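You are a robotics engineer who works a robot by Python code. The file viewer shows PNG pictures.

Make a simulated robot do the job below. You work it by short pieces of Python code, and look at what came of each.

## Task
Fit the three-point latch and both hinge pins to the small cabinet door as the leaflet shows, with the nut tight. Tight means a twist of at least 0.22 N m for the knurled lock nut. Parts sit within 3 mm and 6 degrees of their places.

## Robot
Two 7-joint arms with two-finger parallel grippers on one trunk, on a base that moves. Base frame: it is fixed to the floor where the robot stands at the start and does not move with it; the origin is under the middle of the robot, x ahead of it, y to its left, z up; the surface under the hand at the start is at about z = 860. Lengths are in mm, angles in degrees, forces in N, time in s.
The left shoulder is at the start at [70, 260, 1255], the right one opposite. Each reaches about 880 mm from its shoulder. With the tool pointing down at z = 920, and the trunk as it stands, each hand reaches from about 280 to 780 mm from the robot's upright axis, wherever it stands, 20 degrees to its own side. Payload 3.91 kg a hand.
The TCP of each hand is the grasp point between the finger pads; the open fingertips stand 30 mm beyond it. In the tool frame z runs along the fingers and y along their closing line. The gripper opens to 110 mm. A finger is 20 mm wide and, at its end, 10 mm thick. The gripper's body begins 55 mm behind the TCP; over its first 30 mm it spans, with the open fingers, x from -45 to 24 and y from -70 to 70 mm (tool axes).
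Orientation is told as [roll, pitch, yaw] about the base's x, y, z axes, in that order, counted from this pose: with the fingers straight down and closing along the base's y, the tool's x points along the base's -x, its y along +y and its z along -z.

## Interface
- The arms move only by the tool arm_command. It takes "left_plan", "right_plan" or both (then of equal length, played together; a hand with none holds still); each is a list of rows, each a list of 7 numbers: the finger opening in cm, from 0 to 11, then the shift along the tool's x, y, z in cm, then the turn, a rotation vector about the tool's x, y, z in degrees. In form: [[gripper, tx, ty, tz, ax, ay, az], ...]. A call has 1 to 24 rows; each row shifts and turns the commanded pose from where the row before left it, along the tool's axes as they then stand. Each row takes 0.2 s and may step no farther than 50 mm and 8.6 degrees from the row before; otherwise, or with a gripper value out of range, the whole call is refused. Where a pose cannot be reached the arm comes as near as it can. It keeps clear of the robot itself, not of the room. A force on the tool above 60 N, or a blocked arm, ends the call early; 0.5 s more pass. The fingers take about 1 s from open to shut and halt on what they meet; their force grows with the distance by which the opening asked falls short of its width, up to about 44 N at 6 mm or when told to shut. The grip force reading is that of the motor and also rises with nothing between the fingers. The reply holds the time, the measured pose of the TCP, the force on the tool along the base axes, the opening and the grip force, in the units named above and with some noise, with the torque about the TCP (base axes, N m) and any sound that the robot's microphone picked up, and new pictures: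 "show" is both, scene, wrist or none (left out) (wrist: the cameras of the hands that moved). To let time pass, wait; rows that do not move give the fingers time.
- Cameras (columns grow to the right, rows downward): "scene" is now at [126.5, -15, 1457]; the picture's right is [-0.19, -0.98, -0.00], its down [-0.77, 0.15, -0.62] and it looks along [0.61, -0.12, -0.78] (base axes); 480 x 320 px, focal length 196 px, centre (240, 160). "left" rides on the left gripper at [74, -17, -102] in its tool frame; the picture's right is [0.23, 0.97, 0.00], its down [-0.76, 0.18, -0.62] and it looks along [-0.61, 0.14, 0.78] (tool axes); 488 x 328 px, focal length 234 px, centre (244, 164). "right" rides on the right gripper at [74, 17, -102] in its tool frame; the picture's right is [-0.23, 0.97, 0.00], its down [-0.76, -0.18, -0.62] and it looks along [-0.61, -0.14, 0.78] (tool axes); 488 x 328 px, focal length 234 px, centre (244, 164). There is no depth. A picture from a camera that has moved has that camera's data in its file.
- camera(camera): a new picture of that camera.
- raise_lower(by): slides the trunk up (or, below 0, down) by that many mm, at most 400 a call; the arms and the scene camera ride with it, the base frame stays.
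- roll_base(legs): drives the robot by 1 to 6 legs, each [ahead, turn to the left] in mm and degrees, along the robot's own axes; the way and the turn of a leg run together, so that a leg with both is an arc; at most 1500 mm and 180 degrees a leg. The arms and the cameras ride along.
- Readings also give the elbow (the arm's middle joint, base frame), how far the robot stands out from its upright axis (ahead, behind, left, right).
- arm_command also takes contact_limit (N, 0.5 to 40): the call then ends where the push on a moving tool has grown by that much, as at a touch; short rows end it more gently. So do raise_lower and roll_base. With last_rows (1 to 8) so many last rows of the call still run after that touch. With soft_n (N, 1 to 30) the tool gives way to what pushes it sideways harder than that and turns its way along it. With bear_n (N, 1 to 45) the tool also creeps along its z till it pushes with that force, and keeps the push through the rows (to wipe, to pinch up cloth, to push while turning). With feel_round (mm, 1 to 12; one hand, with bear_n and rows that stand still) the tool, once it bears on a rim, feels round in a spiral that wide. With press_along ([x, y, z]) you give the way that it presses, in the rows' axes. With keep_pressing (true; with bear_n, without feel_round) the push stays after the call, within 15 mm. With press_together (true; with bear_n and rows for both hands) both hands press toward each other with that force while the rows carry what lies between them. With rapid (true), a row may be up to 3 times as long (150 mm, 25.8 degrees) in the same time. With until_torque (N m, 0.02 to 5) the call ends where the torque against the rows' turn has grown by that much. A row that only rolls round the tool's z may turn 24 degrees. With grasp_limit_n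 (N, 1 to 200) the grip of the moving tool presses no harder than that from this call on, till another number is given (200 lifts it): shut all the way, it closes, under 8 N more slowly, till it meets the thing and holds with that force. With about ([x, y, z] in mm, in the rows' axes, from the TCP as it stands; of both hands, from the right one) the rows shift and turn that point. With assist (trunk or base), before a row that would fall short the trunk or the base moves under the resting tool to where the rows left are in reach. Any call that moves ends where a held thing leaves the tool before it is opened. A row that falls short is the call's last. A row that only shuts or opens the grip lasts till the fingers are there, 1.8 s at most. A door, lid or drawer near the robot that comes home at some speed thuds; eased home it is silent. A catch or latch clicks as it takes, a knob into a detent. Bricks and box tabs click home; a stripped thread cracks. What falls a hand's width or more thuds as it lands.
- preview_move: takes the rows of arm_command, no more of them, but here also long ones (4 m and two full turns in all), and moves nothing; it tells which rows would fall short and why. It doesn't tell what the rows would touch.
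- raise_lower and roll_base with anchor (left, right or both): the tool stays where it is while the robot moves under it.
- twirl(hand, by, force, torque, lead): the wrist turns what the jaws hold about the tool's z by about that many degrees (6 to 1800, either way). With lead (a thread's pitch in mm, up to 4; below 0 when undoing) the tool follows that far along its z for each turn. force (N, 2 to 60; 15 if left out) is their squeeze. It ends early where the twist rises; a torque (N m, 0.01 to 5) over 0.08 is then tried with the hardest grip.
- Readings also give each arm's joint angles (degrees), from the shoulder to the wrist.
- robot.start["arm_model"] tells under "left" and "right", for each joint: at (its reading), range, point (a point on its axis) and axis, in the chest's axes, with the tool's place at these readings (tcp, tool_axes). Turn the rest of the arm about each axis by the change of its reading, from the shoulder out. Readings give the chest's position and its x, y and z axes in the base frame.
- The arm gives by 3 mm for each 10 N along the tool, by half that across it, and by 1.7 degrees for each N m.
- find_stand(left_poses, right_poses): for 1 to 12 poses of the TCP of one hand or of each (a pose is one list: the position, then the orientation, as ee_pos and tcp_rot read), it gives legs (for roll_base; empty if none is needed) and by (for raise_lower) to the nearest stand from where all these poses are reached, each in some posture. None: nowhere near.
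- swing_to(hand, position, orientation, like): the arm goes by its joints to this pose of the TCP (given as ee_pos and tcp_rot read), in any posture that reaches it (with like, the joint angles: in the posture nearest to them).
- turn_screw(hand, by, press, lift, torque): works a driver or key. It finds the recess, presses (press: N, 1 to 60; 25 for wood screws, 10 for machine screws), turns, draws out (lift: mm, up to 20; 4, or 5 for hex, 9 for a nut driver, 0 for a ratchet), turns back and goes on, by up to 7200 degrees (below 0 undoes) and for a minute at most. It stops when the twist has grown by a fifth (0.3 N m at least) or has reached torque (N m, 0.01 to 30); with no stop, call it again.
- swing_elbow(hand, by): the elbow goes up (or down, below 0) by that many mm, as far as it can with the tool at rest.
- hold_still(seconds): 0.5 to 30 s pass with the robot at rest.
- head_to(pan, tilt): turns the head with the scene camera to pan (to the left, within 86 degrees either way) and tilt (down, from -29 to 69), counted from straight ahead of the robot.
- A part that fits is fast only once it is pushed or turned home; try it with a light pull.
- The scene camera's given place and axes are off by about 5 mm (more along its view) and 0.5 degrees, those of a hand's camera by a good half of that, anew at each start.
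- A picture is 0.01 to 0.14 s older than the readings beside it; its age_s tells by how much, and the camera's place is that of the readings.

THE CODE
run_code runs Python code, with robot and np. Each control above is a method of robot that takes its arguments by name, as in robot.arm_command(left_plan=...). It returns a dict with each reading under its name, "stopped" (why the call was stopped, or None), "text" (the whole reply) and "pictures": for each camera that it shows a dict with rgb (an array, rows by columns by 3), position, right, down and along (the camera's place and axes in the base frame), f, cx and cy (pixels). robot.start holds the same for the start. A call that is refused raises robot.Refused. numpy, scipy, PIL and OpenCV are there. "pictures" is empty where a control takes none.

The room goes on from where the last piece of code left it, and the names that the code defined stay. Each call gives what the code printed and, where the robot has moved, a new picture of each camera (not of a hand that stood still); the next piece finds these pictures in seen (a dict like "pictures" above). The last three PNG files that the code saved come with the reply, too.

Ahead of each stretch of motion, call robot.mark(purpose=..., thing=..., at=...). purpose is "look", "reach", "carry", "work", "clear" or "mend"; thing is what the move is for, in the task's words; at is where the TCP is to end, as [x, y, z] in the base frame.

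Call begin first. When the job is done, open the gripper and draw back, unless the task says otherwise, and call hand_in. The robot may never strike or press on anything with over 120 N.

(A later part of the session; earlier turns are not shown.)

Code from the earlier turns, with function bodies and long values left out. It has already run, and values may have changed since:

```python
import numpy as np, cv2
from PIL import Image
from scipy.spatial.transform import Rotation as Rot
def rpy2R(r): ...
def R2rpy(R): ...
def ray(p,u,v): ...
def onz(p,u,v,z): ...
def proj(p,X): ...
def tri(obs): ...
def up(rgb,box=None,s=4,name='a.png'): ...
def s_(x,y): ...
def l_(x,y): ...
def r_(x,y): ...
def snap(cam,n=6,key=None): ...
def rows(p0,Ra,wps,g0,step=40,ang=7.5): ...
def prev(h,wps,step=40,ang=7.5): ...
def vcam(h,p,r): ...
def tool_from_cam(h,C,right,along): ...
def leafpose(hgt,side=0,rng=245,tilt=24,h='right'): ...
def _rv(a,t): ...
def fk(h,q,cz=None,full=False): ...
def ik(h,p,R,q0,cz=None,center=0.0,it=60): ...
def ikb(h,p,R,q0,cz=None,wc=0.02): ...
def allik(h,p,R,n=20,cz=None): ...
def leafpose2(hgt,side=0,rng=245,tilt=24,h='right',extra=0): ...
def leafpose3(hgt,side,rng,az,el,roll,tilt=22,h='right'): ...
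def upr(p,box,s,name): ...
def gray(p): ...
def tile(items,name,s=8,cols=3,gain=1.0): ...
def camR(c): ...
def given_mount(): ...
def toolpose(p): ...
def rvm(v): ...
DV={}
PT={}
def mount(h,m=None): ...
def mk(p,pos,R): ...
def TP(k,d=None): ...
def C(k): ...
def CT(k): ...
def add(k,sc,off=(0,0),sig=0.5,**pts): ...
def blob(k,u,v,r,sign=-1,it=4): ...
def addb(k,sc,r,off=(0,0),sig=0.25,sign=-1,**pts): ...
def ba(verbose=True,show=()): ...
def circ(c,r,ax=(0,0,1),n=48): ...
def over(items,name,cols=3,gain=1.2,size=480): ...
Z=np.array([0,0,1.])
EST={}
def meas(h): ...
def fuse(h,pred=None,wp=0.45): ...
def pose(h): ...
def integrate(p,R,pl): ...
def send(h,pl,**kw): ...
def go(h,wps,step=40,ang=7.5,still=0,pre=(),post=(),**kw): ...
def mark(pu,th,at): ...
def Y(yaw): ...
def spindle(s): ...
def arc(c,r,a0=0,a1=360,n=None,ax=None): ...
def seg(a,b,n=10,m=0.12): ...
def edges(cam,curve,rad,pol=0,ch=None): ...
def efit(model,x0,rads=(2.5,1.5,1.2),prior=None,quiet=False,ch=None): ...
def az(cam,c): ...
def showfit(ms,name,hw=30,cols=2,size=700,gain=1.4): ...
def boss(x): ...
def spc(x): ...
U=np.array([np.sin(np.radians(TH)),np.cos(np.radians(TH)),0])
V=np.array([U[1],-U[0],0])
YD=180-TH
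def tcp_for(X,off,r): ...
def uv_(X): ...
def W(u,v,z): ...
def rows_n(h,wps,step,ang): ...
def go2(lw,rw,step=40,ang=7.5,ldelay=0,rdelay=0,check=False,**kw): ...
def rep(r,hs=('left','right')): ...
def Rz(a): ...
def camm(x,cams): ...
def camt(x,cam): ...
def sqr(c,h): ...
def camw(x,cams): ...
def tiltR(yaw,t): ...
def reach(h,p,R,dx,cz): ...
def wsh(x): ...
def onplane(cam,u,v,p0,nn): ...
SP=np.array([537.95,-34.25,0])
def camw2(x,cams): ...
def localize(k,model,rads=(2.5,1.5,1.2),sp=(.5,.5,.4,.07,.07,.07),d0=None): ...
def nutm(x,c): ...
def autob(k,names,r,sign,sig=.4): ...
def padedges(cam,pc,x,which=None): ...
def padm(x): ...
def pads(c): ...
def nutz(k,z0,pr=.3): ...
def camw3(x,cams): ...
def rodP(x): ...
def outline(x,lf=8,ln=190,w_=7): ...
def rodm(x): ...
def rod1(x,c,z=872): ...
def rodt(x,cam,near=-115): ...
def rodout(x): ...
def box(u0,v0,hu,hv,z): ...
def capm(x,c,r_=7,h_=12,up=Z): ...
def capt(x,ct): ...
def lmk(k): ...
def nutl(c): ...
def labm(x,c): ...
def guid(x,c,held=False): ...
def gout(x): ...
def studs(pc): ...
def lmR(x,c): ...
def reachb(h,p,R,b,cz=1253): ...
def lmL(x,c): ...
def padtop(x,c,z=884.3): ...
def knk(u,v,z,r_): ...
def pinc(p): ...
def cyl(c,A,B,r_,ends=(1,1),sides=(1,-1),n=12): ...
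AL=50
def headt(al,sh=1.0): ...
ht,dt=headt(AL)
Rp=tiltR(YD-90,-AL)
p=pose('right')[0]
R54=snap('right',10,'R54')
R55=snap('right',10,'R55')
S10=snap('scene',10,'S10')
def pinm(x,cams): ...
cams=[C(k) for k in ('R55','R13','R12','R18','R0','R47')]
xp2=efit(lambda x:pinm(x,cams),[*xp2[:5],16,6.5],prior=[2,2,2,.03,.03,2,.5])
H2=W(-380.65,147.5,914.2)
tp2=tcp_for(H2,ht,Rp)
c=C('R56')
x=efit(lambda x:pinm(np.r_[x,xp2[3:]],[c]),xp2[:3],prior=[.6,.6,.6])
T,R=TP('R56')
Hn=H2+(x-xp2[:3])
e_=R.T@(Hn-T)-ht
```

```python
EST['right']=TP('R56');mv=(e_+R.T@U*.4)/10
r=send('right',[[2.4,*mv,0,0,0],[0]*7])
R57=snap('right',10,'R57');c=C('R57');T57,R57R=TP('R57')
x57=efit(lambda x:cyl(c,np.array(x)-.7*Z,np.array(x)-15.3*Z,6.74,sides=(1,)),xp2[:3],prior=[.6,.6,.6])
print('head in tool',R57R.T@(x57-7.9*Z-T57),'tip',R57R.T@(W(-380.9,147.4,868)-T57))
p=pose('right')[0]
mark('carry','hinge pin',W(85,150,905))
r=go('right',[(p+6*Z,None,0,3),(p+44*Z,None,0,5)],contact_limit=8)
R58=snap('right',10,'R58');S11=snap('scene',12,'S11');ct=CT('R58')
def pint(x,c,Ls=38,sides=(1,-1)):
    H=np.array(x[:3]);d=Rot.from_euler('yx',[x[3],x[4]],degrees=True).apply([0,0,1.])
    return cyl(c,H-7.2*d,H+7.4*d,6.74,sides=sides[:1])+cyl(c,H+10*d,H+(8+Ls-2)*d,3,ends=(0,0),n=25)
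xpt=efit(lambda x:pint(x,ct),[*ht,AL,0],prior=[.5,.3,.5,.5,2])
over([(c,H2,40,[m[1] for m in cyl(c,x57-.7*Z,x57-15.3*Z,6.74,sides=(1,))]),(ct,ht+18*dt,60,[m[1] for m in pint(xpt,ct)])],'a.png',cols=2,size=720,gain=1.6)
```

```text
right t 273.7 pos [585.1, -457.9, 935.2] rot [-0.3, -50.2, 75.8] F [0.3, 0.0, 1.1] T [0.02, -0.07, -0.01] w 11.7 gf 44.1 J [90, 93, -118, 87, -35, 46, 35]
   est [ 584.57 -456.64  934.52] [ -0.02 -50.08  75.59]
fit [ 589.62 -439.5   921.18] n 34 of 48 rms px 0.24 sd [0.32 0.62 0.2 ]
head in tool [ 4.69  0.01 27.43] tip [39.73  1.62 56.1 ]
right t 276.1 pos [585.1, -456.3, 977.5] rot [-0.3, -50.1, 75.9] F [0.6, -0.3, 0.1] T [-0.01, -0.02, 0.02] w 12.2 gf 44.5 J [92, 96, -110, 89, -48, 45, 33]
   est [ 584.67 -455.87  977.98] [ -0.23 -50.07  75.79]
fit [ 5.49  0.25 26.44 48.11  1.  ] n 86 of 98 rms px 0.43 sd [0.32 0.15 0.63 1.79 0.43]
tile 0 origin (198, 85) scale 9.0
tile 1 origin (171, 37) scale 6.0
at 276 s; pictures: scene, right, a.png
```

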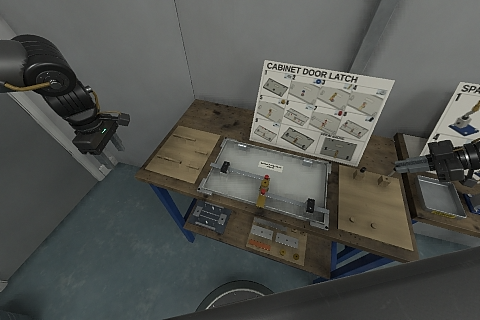

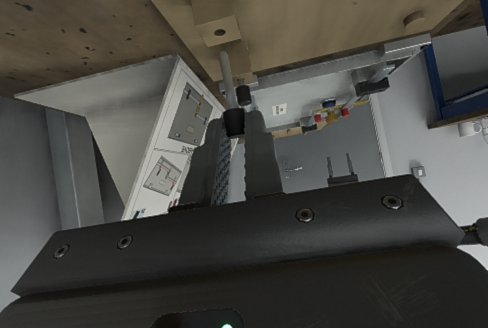

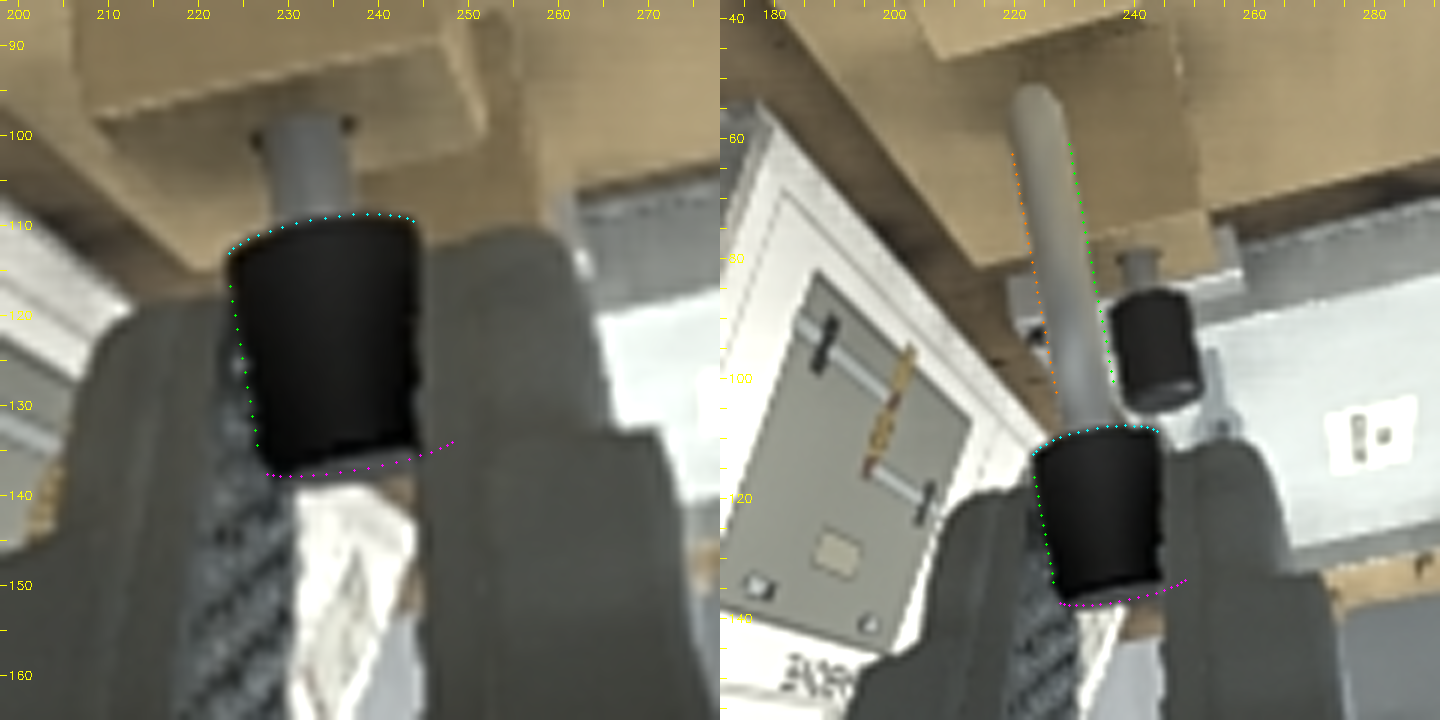

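```python
tipt=onplane(ct,223.9,52.6,[39.9,0,56.3],[-dt[2],0,dt[0]]);print('tip',tipt)
Ht=np.array([5.2,0.1,27.0]);dp=(tipt-Ht)/np.linalg.norm(tipt-Ht);print(np.linalg.norm(tipt-Ht),np.degrees(np.arctan2(dp[0],dp[2])),np.degrees(dp[1]))
def pinR(dp,s):
    yb=np.array([0,1.,0]);yb=yb-dp*(yb@dp);yb/=np.linalg.norm(yb)
    A=np.stack([dp,yb,np.cross(dp,yb)],1);Bm=np.stack([s*U,s*V,np.cross(U,V)],1);return Bm@A.T
Ri=pinR(dp,1);print(R2rpy(Ri),R2rpy(tiltR(YD+90,40)))
KL=W(109.9,150.0,885.2)
p,R=pose('right');mid=tiltR(YD-90,-45)@rvm([0,0,-90])
wps=[(p+20*Z+25*U-8*V,R@rvm([0,0,-16]),0),(W(-190,115,995),mid,0),(tcp_for(KL-30*U+45*Z-5*V,tipt,Ri),Ri,0)]
prev('right',wps,ang=8.4)
r=go('right',wps,ang=8.4)
R59=snap('right',10,'R59');S12=snap('scene',12,'S12')
up(R59,(0,0,488,240),3,'a.png');up(S12,(190,70,370,220),6,'b.png')
```

```text
tip [39.86  0.53 56.27]
45.37006336051131 49.82272204580809 0.5486225405855828
[   0.     40.18 -103.55] [   0.    40.  -104.1]
22 every row is in reach
right t 281.1 pos [683.0, -57.8, 949.0] rot [-0.4, 40.3, -103.9] F [0.3, -0.1, 0.0] T [0.0, 0.01, 0.0] w 12.2 gf 44.1 J [90, 48, -112, 102, -28, 2, -99]
   est [682.56 -57.35 949.54] [  -0.38   40.33 -103.84]
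at 281 s; pictures: scene, right, a.png, b.png
```

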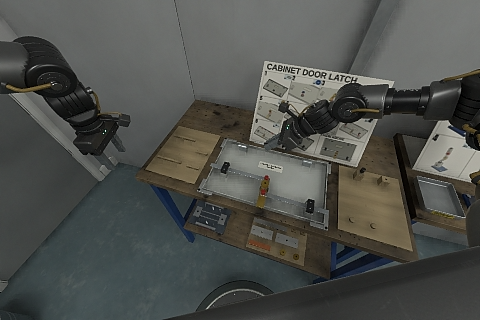

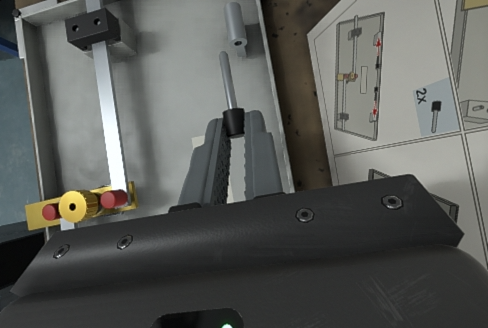

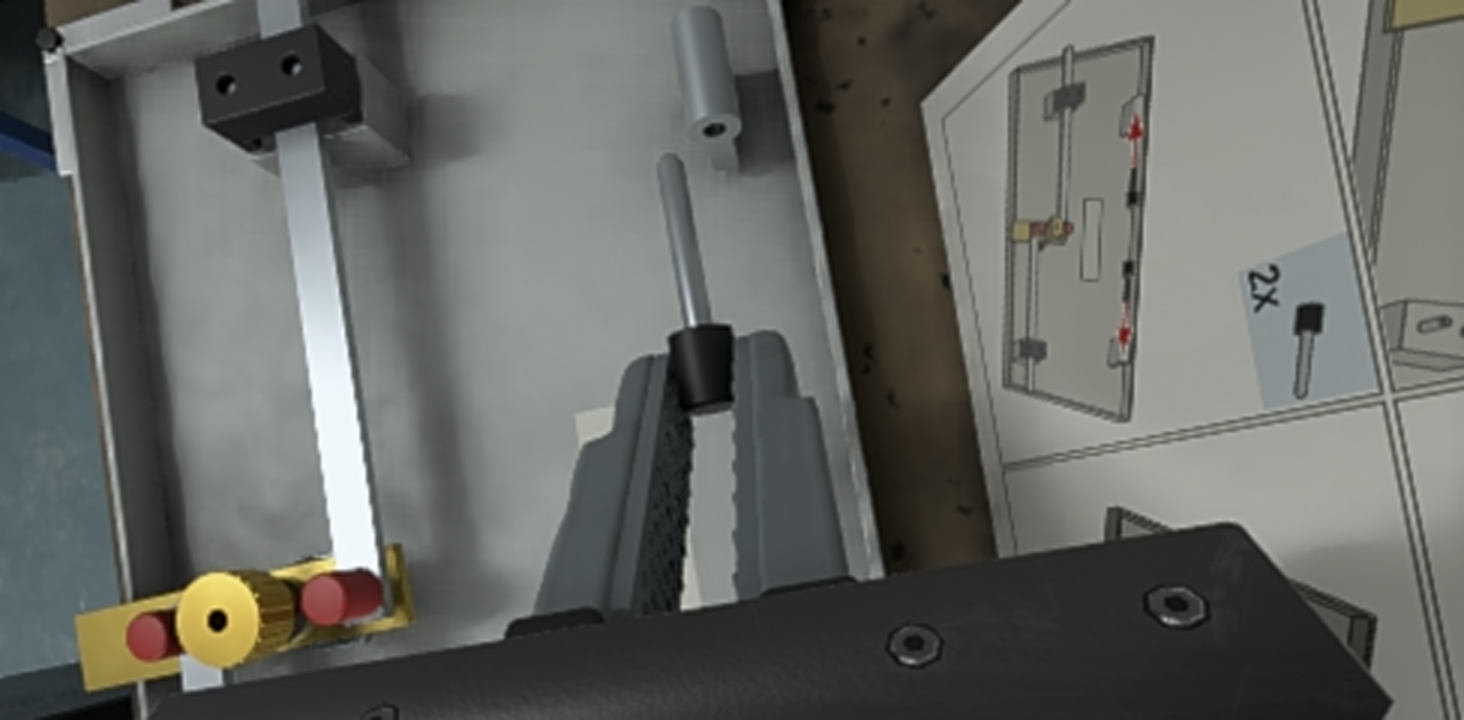

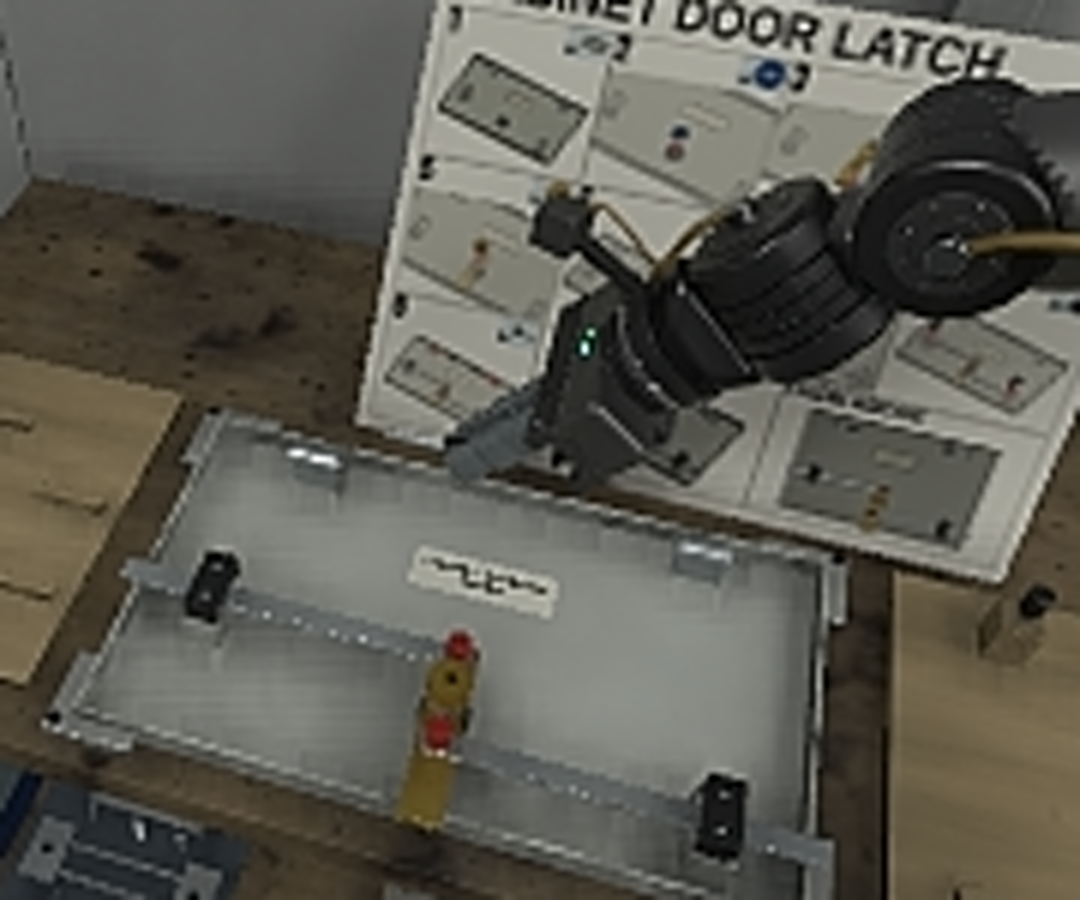

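```python
addb('R59',3,4.6,kLi=(714,129));addb('R59',3,5,nutS=(217,621));addb('R59',3,5,sNL=(50,39));add('R59',3,lbA=(574,411),lfBL=(920,103));add('R54',3,lfBL=(98,323))
addb('R54',3,4.5,sFL=(84,535))
ba(False,show=('kLi',));print(uv_(PT['kLi']),uv_(PT['lfBL']),DV['R59'])
ct=CT('R59');c=C('R59')
def pins(x,c):
    H=np.array([Ht[0],x[0],Ht[2]]);Tt=np.array([tipt[0],x[1],tipt[2]]);d=(Tt-H)/np.linalg.norm(Tt-H)
    return cyl(c,H+10*d,Tt-2*d,x[2],ends=(0,0),n=25)
xs_=efit(lambda x:pins(x,ct),[.1,.5,3])
def rimm(x): return [(C(k),seg(W(a,x[0]+x[2],x[1]),W(b,x[0]+x[2],x[1]),30)) for k,a,b in [('R59',0,130),('R54',20,140),('R48',80,150),('L21',50,120),('R1',-140,140)]]
xr_=efit(lambda x:rimm([*x,0]),[172,877],rads=(3,2,1))
over([(ct,tipt-15*dp,45,[m[1] for m in pins(xs_,ct)]+[tipt]),(c,PT['kLi'],40,[knk(*uv_(PT['kLi']),3.2),knk(*uv_(PT['kLi']),7),knk(140,*uv_(PT['kLi'])[1:],7),rimm([*xr_,0])[0][1],rimm([*xr_,-2])[0][1]]),(C('R48'),W(110,170,877),30,[rimm([*xr_,0])[2][1],rimm([*xr_,-2])[2][1]])],'a.png',gain=1.3)
```

```text
blob moved R59 sNL -2.8 -1.8
blob moved R54 sFL -0.8 1.4
left [-0.81  2.56  2.19 -0.11 -0.1   0.01] sd [0.23 0.23 0.26 0.08 0.06 0.05] at [ 72.72 -14.9  -99.49]
right [-1.3   3.59  2.18  0.44  0.05  0.07] sd [0.21 0.18 0.22 0.06 0.05 0.04] at [  71.66   20.61 -101.76]
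scene [-3.35  0.69  1.97  0.01 -0.11 -0.14] sd [3.62 3.37 1.8  0.26 0.26 0.15] at [-3.35  0.69  1.97]
L0 d [ 0.15 -0.27  0.43 -0.04 -0.05  0.02] rms 0.5 {'lfBR': [0.3, -1.2], 'lfBL': [1.0, 0.6]}
L1 d [-0.31 -0.04  0.21 -0.02  0.05 -0.02] rms 0.31 {'camNR': [-0.5, -0.8], 'pL2': [0.8, 0.5]}
L11 d [ 0.41 -0.3  -0.27 -0.04 -0.03  0.02] rms 0.44 {'pL1': [1.1, -0.8]}
L4 d [ 0.44 -0.01  0.   -0.03 -0.02  0.03] rms 0.47 {'sNR': [0.3, -1.3]}
R12 d [ 0.26 -0.03  0.48 -0.01  0.   -0.06] rms 0.29 {'b2a': [-1.0, -0.1]}
R14 d [-0.15  0.08 -0.1   0.01  0.01  0.03] rms 0.37 {'lbA': [0.9, -0.1]}
R25 d [ 0.64  0.28 -0.06 -0.02 -0.01 -0.12] rms 0.47 {'bNL': [1.0, 0.4], 'pR1': [-0.7, -1.3]}
R3 d [ 0.64 -0.19  0.1   0.03 -0.02  0.03] rms 0.3 {'cap1': [0.1, 1.0]}
R55 d [-0.92 -0.07 -0.22 -0.03 -0.02  0.05] rms 0.66 {'b2a': [1.1, -0.6], 'sNR': [0.4, -1.0], 'lfBR': [-1.0, 0.9]}
R59 d [-0.83 -0.16 -0.15 -0.01  0.05  0.05] rms 0.36 {'lbA': [0.3, 0.9]}
kLi [710.82  36.09 884.47] [0.32 0.35 0.47]
[110.33 150.52 884.47] [115.11 209.97 862.78] [-0.83 -0.16 -0.15 -0.01  0.05  0.05]
fit [ 0.14 -0.28  2.91] n 44 of 50 rms px 0.46 sd [0.25 0.14 0.06]
fit [170.95 880.11] n 119 of 150 rms px 0.4 sd [0.08 0.13]
tile 0 origin (183, 31) scale 5.333
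tile 1 origin (198, 3) scale 6.0
tile 2 origin (33, 3) scale 8.0
at 281 s; pictures: a.png
```

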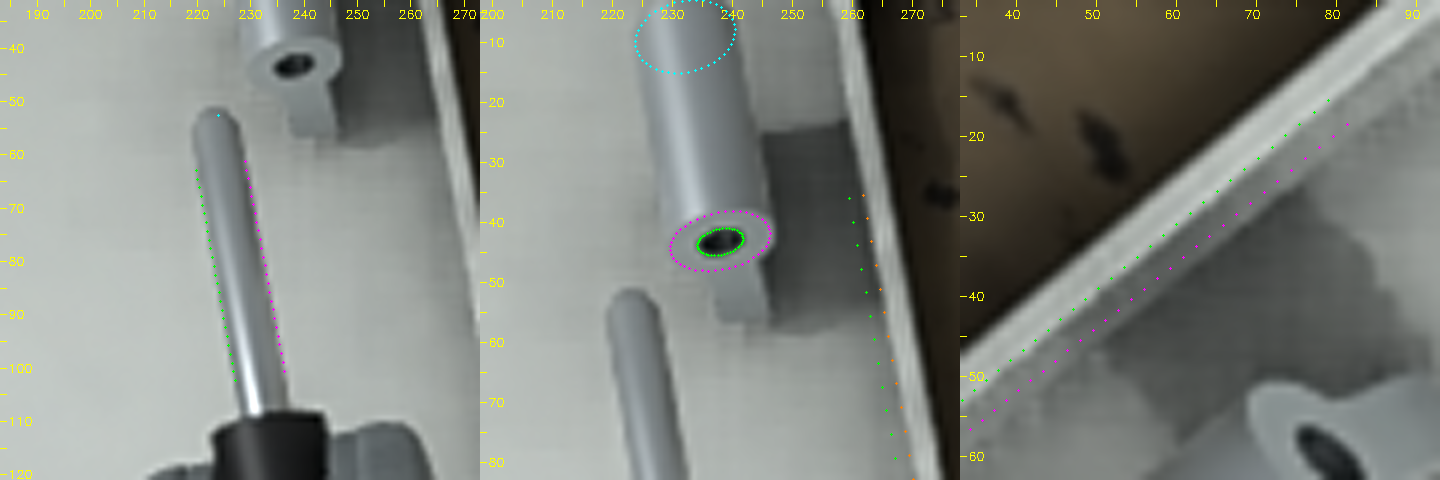

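```python
EST['right']=TP('R59');tipt[1]=0.3;Ht[1]=0.1;dp=(tipt-Ht)/np.linalg.norm(tipt-Ht);Ri=pinR(dp,1)
KL=W(110.1,150.3,885.3)
r=go('right',[(tcp_for(KL-14*U+16*Z-1*V,tipt,Ri),Ri,0,9),(tcp_for(KL-9*U+5*Z-.5*V,tipt,Ri),Ri,0,4)])
r=go('right',[(tcp_for(KL-4.5*U,tipt,Ri),Ri,0,2.3)],contact_limit=4)
R60=snap('right',12,'R60');S13=snap('scene',20,'S13');c=C('R60');ct=CT('R60');T,R=TP('R60')
hb=blob('R60',*proj(c,KL),7);print(hb,proj(c,KL),uv_(T+R@tipt),uv_(onz(c,*hb,885.3)),uv_(onplane(c,*hb,KL,U)))
def pinsil(T,R,c,ext=0): return [m[1] for m in cyl(c,T+R@(Ht+8*dp),T+R@(tipt+ext*dp),3,ends=(0,0),n=40)]
over([(c,KL,24,[knk(*uv_(KL),3.2),knk(*uv_(KL),7),T+R@tipt,T+R@(tipt+dp*((KL-T-R@tipt)@U))]),(c,KL,24,[])],'a.png',cols=2,size=720,gain=1.2)
over([(C('S13'),KL-10*U,16,[T+R@tipt,KL,T+R@Ht]),(C('S13'),KL-60*U,50,[])],'b.png',cols=2,size=640,gain=1.4)
```

```text
right t 283.2 pos [692.1, -37.4, 907.6] rot [0.0, 40.4, -103.5] F [0.5, -0.6, -1.1] T [0.07, 0.01, 0.01] w 12.2 gf 43.8 J [86, 43, -114, 96, -23, 2, -101]
   est [692.18 -36.92 907.49] [   0.04   40.29 -103.62]
right t 284.2 pos [692.1, -32.7, 902.2] rot [0.2, 40.0, -103.8] F [0.1, 0.0, 0.0] T [0.01, -0.03, -0.01] w 12.2 gf 43.2 J [86, 42, -114, 96, -24, 1, -100]
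   est [692.9  -33.11 902.65] [   0.12   40.06 -103.83]
(np.float64(222.7371770630957), np.float64(44.90042874943961)) [222.84  45.48] [105.57 149.96 885.18] [110.48 150.3  885.3 ] [110.1  150.39 885.95]
tile 0 origin (199, 21) scale 15.0
tile 1 origin (199, 21) scale 15.0
tile 0 origin (232, 131) scale 20.0
tile 1 origin (211, 100) scale 6.4
at 284 s; pictures: scene, right, a.png, b.png
```

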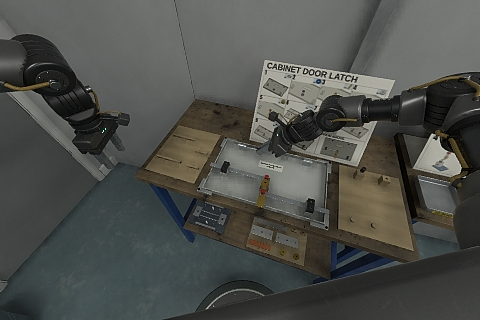

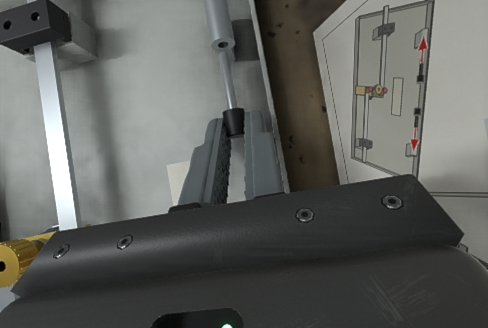

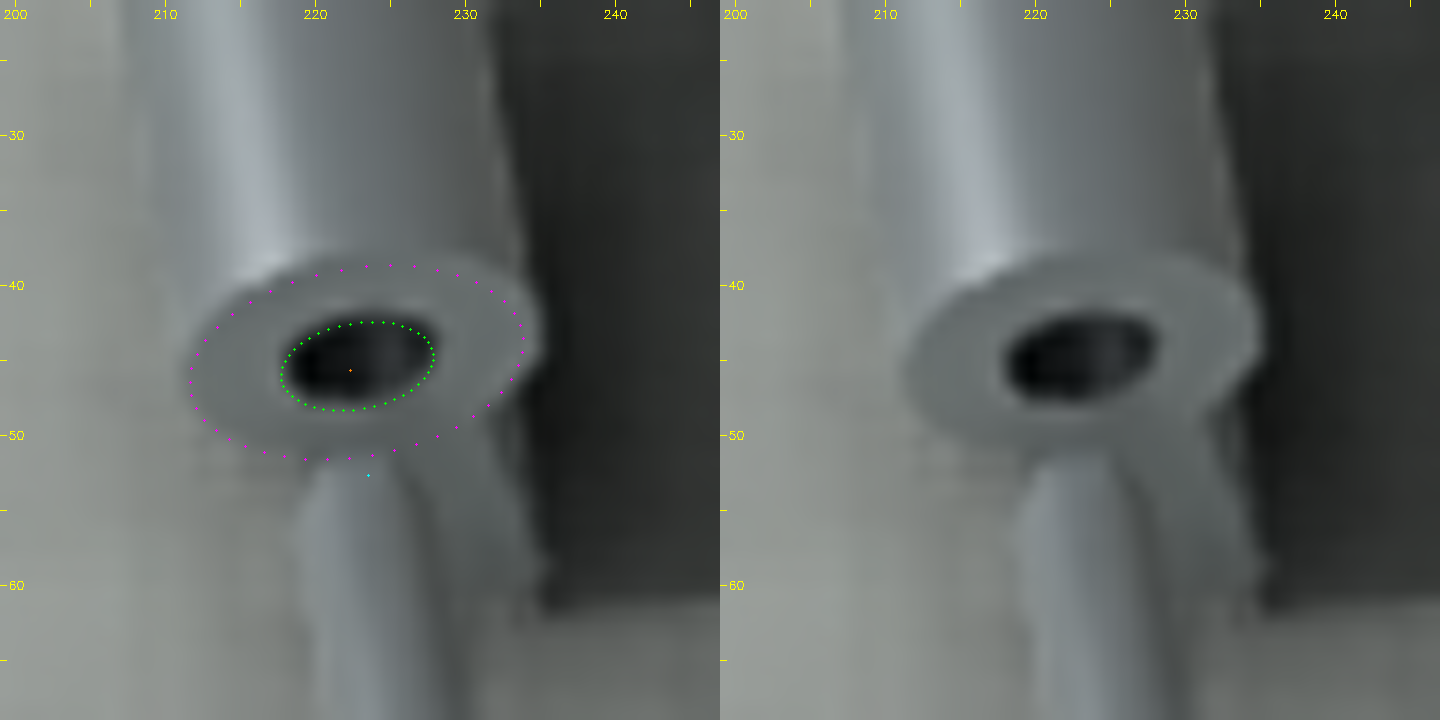

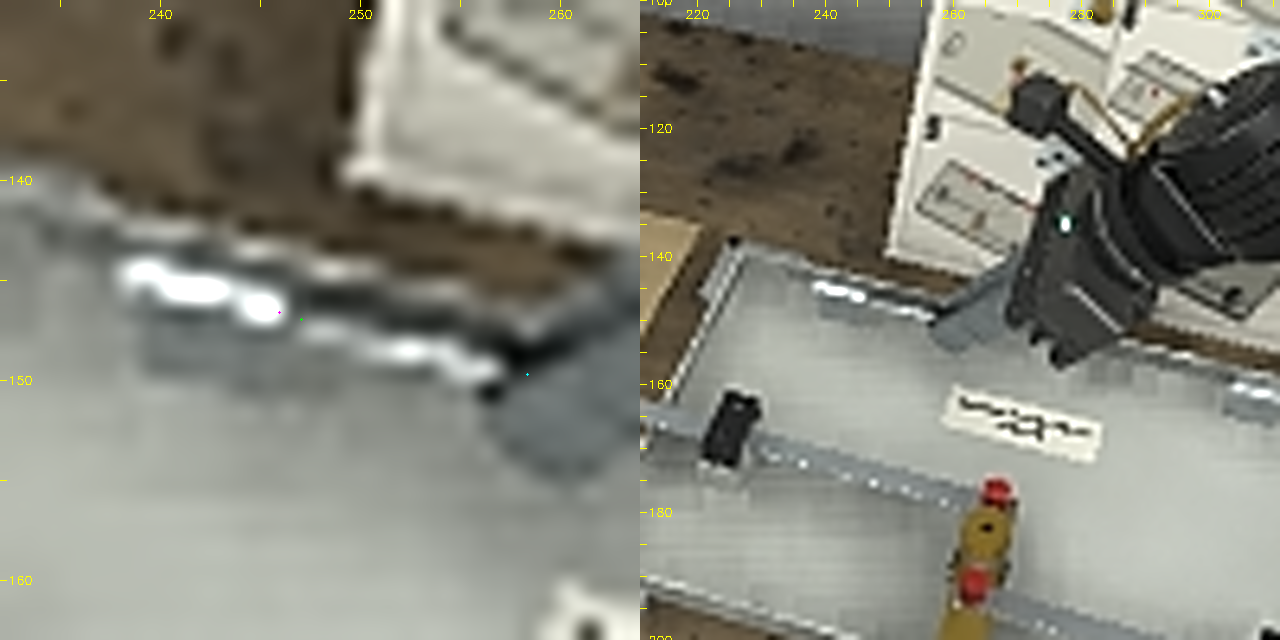

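```python
p,R=pose('right');mark('work','hinge pin',p+42.5*U)
q=p+.5*V+.4*Z
r=go('right',[(q+1.5*U,None,0),(q+16*U,None,0,1.5)],contact_limit=4,still=3)
R61=snap('right',10,'R61');c=C('R61');T,R=TP('R61');print(uv_(T+R@tipt))
over([(c,KL-10*U,55,[knk(*uv_(KL),3.2),T+R@Ht])],'a.png',cols=1,size=770,gain=1.2)
```

```text
right t 287.2 pos [696.0, -19.8, 903.5] rot [0.4, 40.1, -103.9] F [0.4, -0.2, 1.0] T [0.06, -0.01, -0.05] w 12.2 gf 44.6 J [85, 40, -114, 94, -24, 1, -100]
  NOTE: None {'left_mean force': [-0.27, -0.4, 0.04], 'right_mean force': [0.75, -0.57, 0.21]}
   est [696.96 -18.22 903.28] [   0.24   40.08 -103.88]
[120.55 150.57 886.1 ]
tile 0 origin (174, 30) scale 7.0
at 287 s; pictures: scene, right, a.png
```

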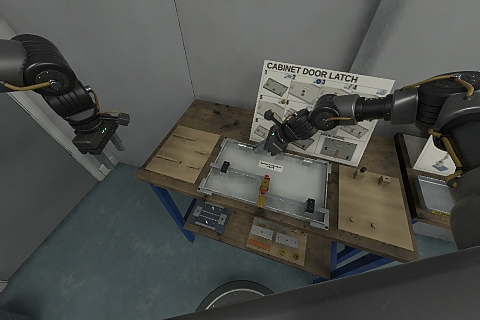

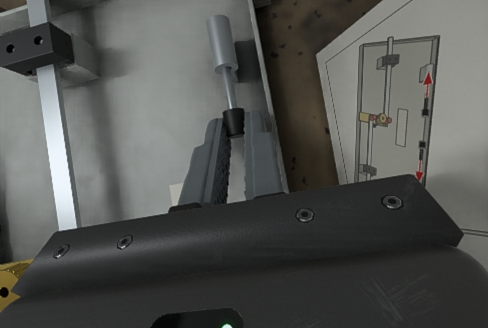

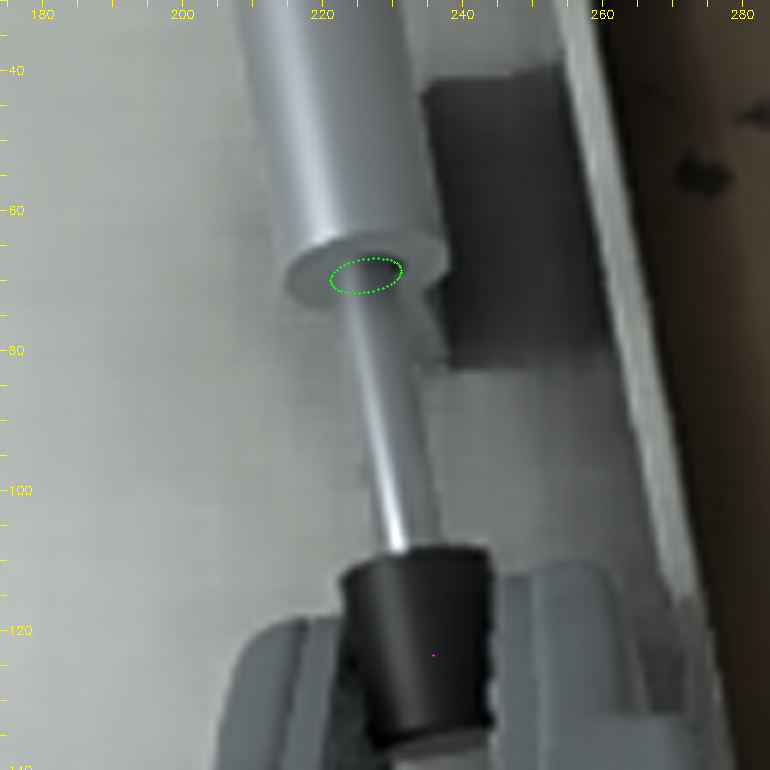

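```python
p,R=pose('right')
r=go('right',[(p+22*U,None,0,2),(p+35*U,None,0,1)],contact_limit=12)
R62=snap('right',10,'R62');c=C('R62');T,R=TP('R62');print(uv_(T+R@tipt),uv_(T+R@(Ht+8*dp)))
over([(c,KL+10*U,55,[knk(*uv_(KL),7),T+R@Ht,T+R@tipt])],'a.png',cols=1,size=770,gain=1.3)
```

```text
right t 292.3 pos [705.1, 9.3, 903.2] rot [0.3, 39.5, -103.9] F [-2.2, -10.0, 3.2] T [-0.08, 0.02, 0.0] w 12.1 gf 44.3 J [85, 36, -113, 90, -25, 1, -98]
   est [704.59  10.58 903.71] [   0.3    39.51 -103.91]
[150.63 151.07 885.66] [113.26 150.9  886.09]
tile 0 origin (176, 46) scale 7.0
at 292 s; pictures: scene, right, a.png
```

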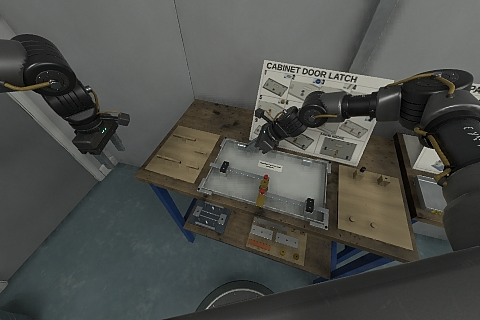

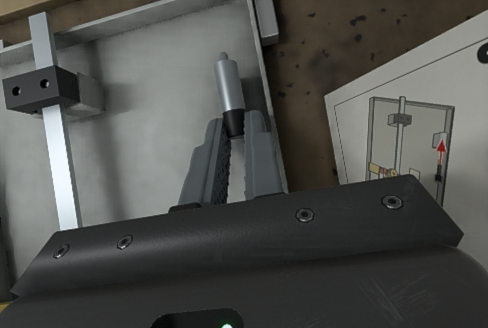

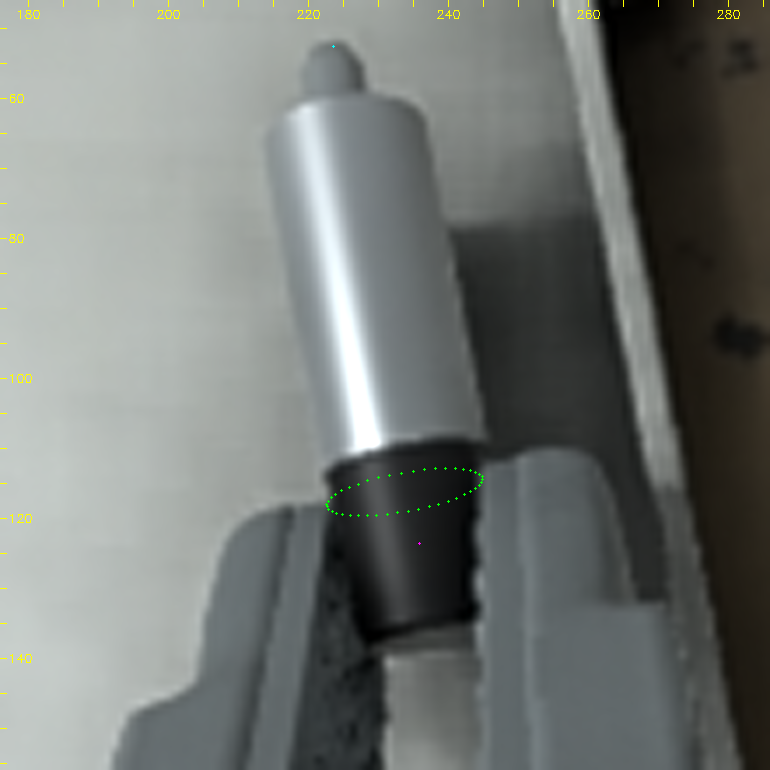

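```python
def ortho(k,u0,u1,v0,v1,z,s=5):
    c=C(k);uu,vv=np.meshgrid(np.arange(u0,u1,-1/s),np.arange(v0,v1,-1/s));X=SP+uu[...,None]*U+vv[...,None]*V+z*Z;q=proj(c,X)-.5
    return cv2.remap(np.asarray(c['rgb'],np.float32),q[...,0].astype(np.float32),q[...,1].astype(np.float32),cv2.INTER_CUBIC)
ims=[ortho(k,225,135,205,125,z) for z in (872,880) for k in ('L11','L23','R62')]
Image.fromarray(np.clip(np.vstack([np.hstack(ims[:3]),np.hstack(ims[3:])])*1.4,0,255).astype(np.uint8)).save('a.png')
for k in ('R59','R60','R61','R62'):
    c=C(k);a=blob(k,*proj(c,W(127.5,187,860)),5);print(k,uv_(onz(c,*a,860)))
up(R62,(0,0,488,240),3,'b.png')
```

```text
R59 [123.37 182.05 860.  ]
R60 [128.63 189.28 860.  ]
R61 [128.75 188.91 860.  ]
R62 [124.88 182.42 860.  ]
at 292 s; pictures: a.png, b.png
```

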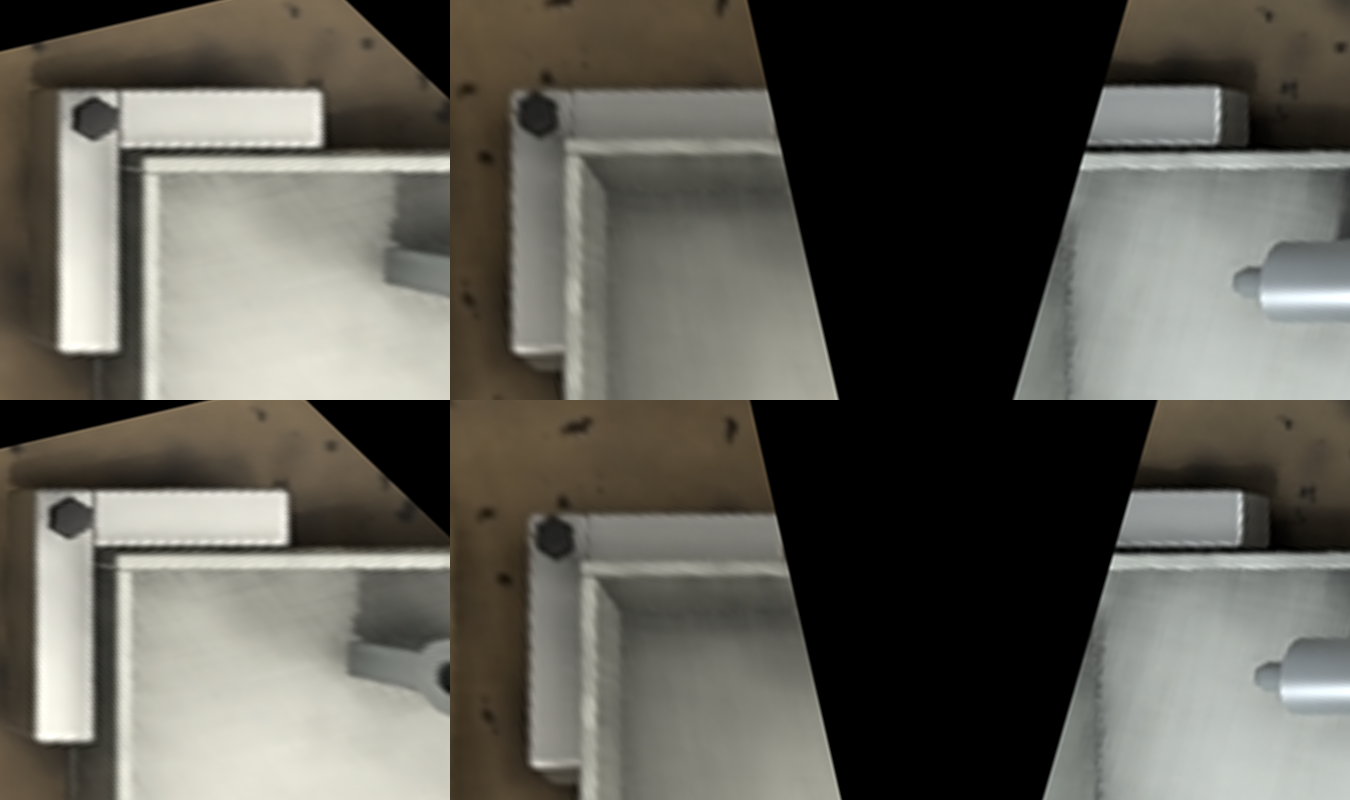

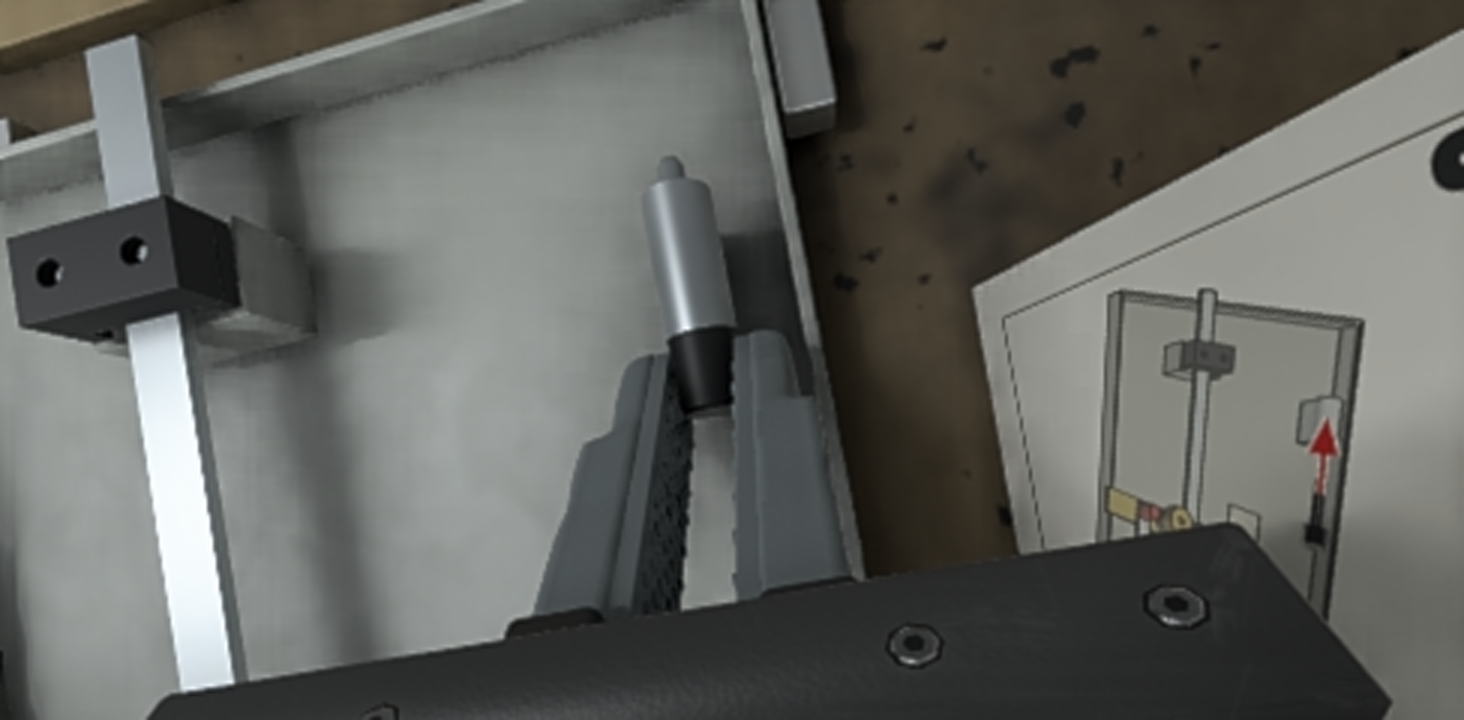

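```python
c=C('R62');st=[onz(c,*blob('R62',x/3,y/3,5.5),860) for x,y in [(846,283),(1075,114)]];gh=[onz(c,*blob('R62',x/3,y/3,6.5),901) for x,y in [(133,251),(48,273)]]
for k in ('R59','R60','R61','R62'):
    c=C(k);o=[]
    for X in st+gh:
        u,v=proj(c,X)
        o.append(uv_(onz(c,*blob(k,u,v,6.5,it=10),X[2]))[:2].round(1).tolist() if 8<v<200 and u>7 else None)
    print(k,o)
print(uv_(onz(C('R62'),111/3,42/3,889)))
```

```text
R59 [[124.8, 179.6], None, [149.2, 37.8], [149.1, 17.0]]
R60 [[124.2, 179.1], None, [149.7, 37.6], [149.5, 16.8]]
R61 [[124.6, 179.0], None, [150.0, 37.1], [149.8, 16.2]]
R62 [[124.9, 181.6], [151.0, 240.3], [151.6, 38.0], [151.5, 17.2]]
[207.68  28.32 889.  ]
at 292 s; pictures: none, as the robot has not moved
```

```python
p,R=pose('right')
r=go('right',[(p+5*U,None,0,.7)],contact_limit=9)
R63=snap('right',10,'R63');ct=CT('R63')
over([(CT(k),Ht+20*dp,50,[Ht,tipt]) for k in ('R62','R63')],'a.png',cols=2,size=700,gain=1.3)
```

```text
right t 294.5 pos [705.6, 9.4, 902.8] rot [-0.1, 39.4, -104.1] F [-1.1, -4.5, 0.1] T [-0.09, 0.03, 0.02] w 12.0 gf 44.3 J [85, 36, -113, 90, -26, 1, -98]
  NOTE: stopped in row 8 (right hand): the force on the tool changed by as much as was asked; the commanded pose now lies on the row's line, as far along as the tool got {}
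   est [705.54  10.02 903.4 ] [  -0.09   39.43 -104.1 ]
tile 0 origin (180, 42) scale 7.0
tile 1 origin (180, 42) scale 7.0
at 294 s; pictures: scene, a.png
```

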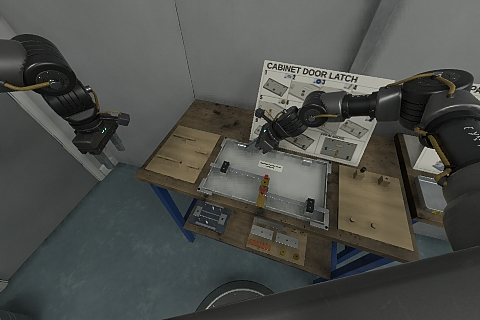

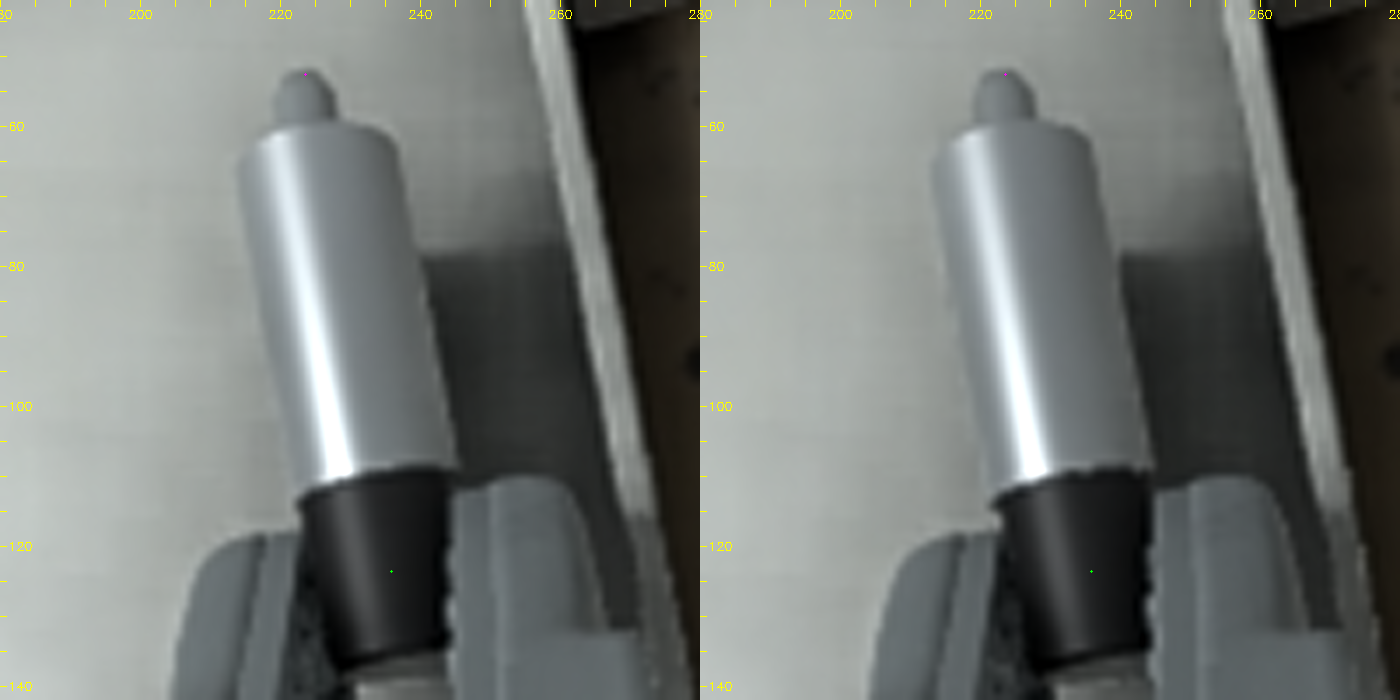

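```python
bp=(69.8,0.9,14.9)
for al in (55,60,65):
    h_,d_=headt(al)
    for nme,Hh,R_ in [('pick',W(-300.6,147.4,914),tiltR(YD-90,-al)),('start',W(-50,150,885.7),tiltR(YD-90,90-al)),('hover',W(-40,148,915),tiltR(YD-90,90-al)),('end',W(-103,150,885.7),tiltR(YD-90,90-al))]:
        print(al,nme.ljust(6),end='')
        for cz in (1251,1330,1400):
            q,er,mg=reachb('right',tcp_for(Hh,h_,R_),R_,bp,cz);print(' | e%3.0f m%3.0f'%(er,mg),q.round(),end='')
        print()
for al in (58,62):
    h_,d_=headt(al);Rp1=tiltR(YD-90,-al);Ri1=tiltR(YD-90,90-al);t1=tcp_for(W(-300.6,147.4,914),h_,Rp1);p,R=pose('right')
    print(al,'camera at pick',uv_(t1+Rp1@[71.7,20.6,-101.7]))
    prev('right',[(p+40*Z-15*U,None),(W(-140,115,995),mid),(t1+30*Z,Rp1),(t1,None),(t1+50*Z,None),(tcp_for(W(-40,148,930),h_,Ri1),Ri1),(tcp_for(W(-52,150,885.7),h_,Ri1),Ri1),(tcp_for(W(-105,150,885.7),h_,Ri1),Ri1)],step=110,ang=26)
```

```text
55 pick   | e  0 m 50 [ 26.  89. -58.  94. -22.  41.  46.] | e  0 m 59 [ 30.  81. -70.  85. -17.  42.  41.] | e  0 m 70 [ 28.  72. -73.  73. -14.  45.  37.]
55 start  | e  0 m  2 [  94.   -4. -144.   58.  -82.   30.   81.] | e  0 m  1 [  80.   -8. -145.   37.  -83.   27.   72.] | e 16 m  0 [  69.  -10. -147.   21.  -81.   26.   67.]
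55 hover  | e  0 m  1 [  97.   -5. -145.   59.  -83.   34.   81.] | e  0 m  0 [  84.   -8. -145.   43.  -84.   29.   75.] | e 10 m  0 [  72.  -11. -147.   22.  -84.   27.   66.]
55 end    | e  0 m  5 [  97.    5. -142.   72.  -79.   23.   87.] | e  0 m  5 [  85.    3. -140.   58.  -79.   18.   83.] | e  0 m  4 [  72.   -2. -139.   35.  -80.   16.   71.]
60 pick   | e  0 m 52 [ 20.  88. -56.  92. -14.  46.  48.] | e  0 m 63 [ 24.  80. -66.  81. -12.  48.  42.] | e  0 m 63 [ 25.  71. -71.  69. -10.  52.  38.]
60 start  | e  0 m  6 [  96.    1. -140.   65.  -78.   26.   86.] | e  0 m  6 [  84.   -1. -139.   51.  -78.   22.   81.] | e  0 m  0 [  70.   -9. -147.   24.  -77.   28.   69.]
60 hover  | e  0 m  6 [ 100.   -0. -141.   67.  -78.   30.   86.] | e  0 m  6 [  88.   -2. -140.   55.  -78.   24.   83.] | e  0 m  5 [  76.   -6. -140.   33.  -79.   23.   72.]
60 end    | e  0 m  8 [  98.   10. -139.   77.  -76.   20.   90.] | e  0 m  8 [  87.    8. -137.   66.  -76.   15.   86.] | e  0 m  9 [  76.    5. -135.   49.  -75.   12.   78.]
65 pick   | e  0 m 55 [ 16.  87. -56.  89.  -6.  51.  50.] | e  0 m 62 [ 19.  78. -63.  78.  -7.  53.  43.] | e  0 m 57 [ 22.  68. -69.  64.  -6.  58.  39.]
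65 start  | e  0 m 10 [  98.    6. -137.   72.  -74.   23.   89.] | e  0 m 10 [  87.    4. -135.   60.  -74.   17.   85.] | e  0 m 10 [  75.    0. -133.   41.  -74.   15.   76.]
65 hover  | e  0 m  9 [ 102.    5. -138.   73.  -75.   26.   90.] | e  0 m 10 [  91.    4. -136.   63.  -74.   20.   87.] | e  0 m 10 [  80.    1. -134.   48.  -74.   17.   80.]
65 end    | e  0 m 10 [ 100.   14. -136.   82.  -74.   17.   91.] | e  0 m 12 [  89.   13. -134.   72.  -72.   11.   88.] | e  0 m 13 [  78.   10. -131.   58.  -71.    8.   81.]
58 camera at pick [-446.22  126.8   924.78]
17 every row is in reach
62 camera at pick [-447.06  126.8   914.65]
17 every row is in reach
at 294 s; pictures: scene
```

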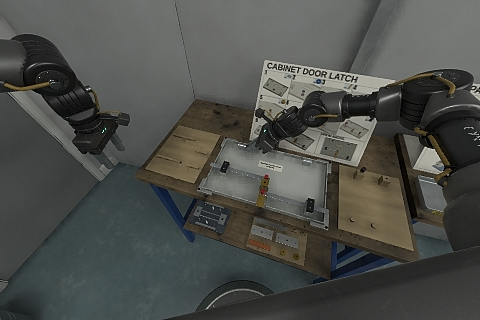

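```python
p,R=pose('right')
mark('clear','hinge pin',p+40*Z-15*U)
r=go('right',[(p-.7*U,None,0)],post=[[1.75,0,0,0,0,0,0]])
p,R=pose('right')
r=go('right',[(p+14*Z,None,17.5,5),(p+42*Z-15*U-4*V,None,24,15)])
R64=snap('right',10,'R64');c=C('R64')
over([(c,W(118,150,886),40,[knk(112.3,150.5,886,7),knk(96.3,150.5,886,6.7),W(150.3,150.5,886)])],'a.png',cols=1,size=720,gain=1.3)
```

```text
right t 296.1 pos [703.3, 9.6, 903.7] rot [-0.1, 40.0, -104.2] F [-0.7, 0.8, 0.1] T [0.02, 0.0, -0.03] w 17.2 gf 0.0 J [85, 36, -112, 91, -25, 1, -98]
   est [703.91  10.79 904.1 ] [  -0.1    40.05 -104.16]
right t 297.6 pos [694.6, -3.9, 946.2] rot [-0.1, 40.0, -104.3] F [-0.1, -0.1, 0.5] T [-0.04, 0.04, -0.04] w 24.2 gf 0.0 J [89, 40, -111, 97, -29, 0, -95]
   est [695.86  -3.02 946.38] [  -0.13   40.05 -104.27]
tile 0 origin (205, 58) scale 9.0
at 298 s; pictures: scene, right, a.png
```

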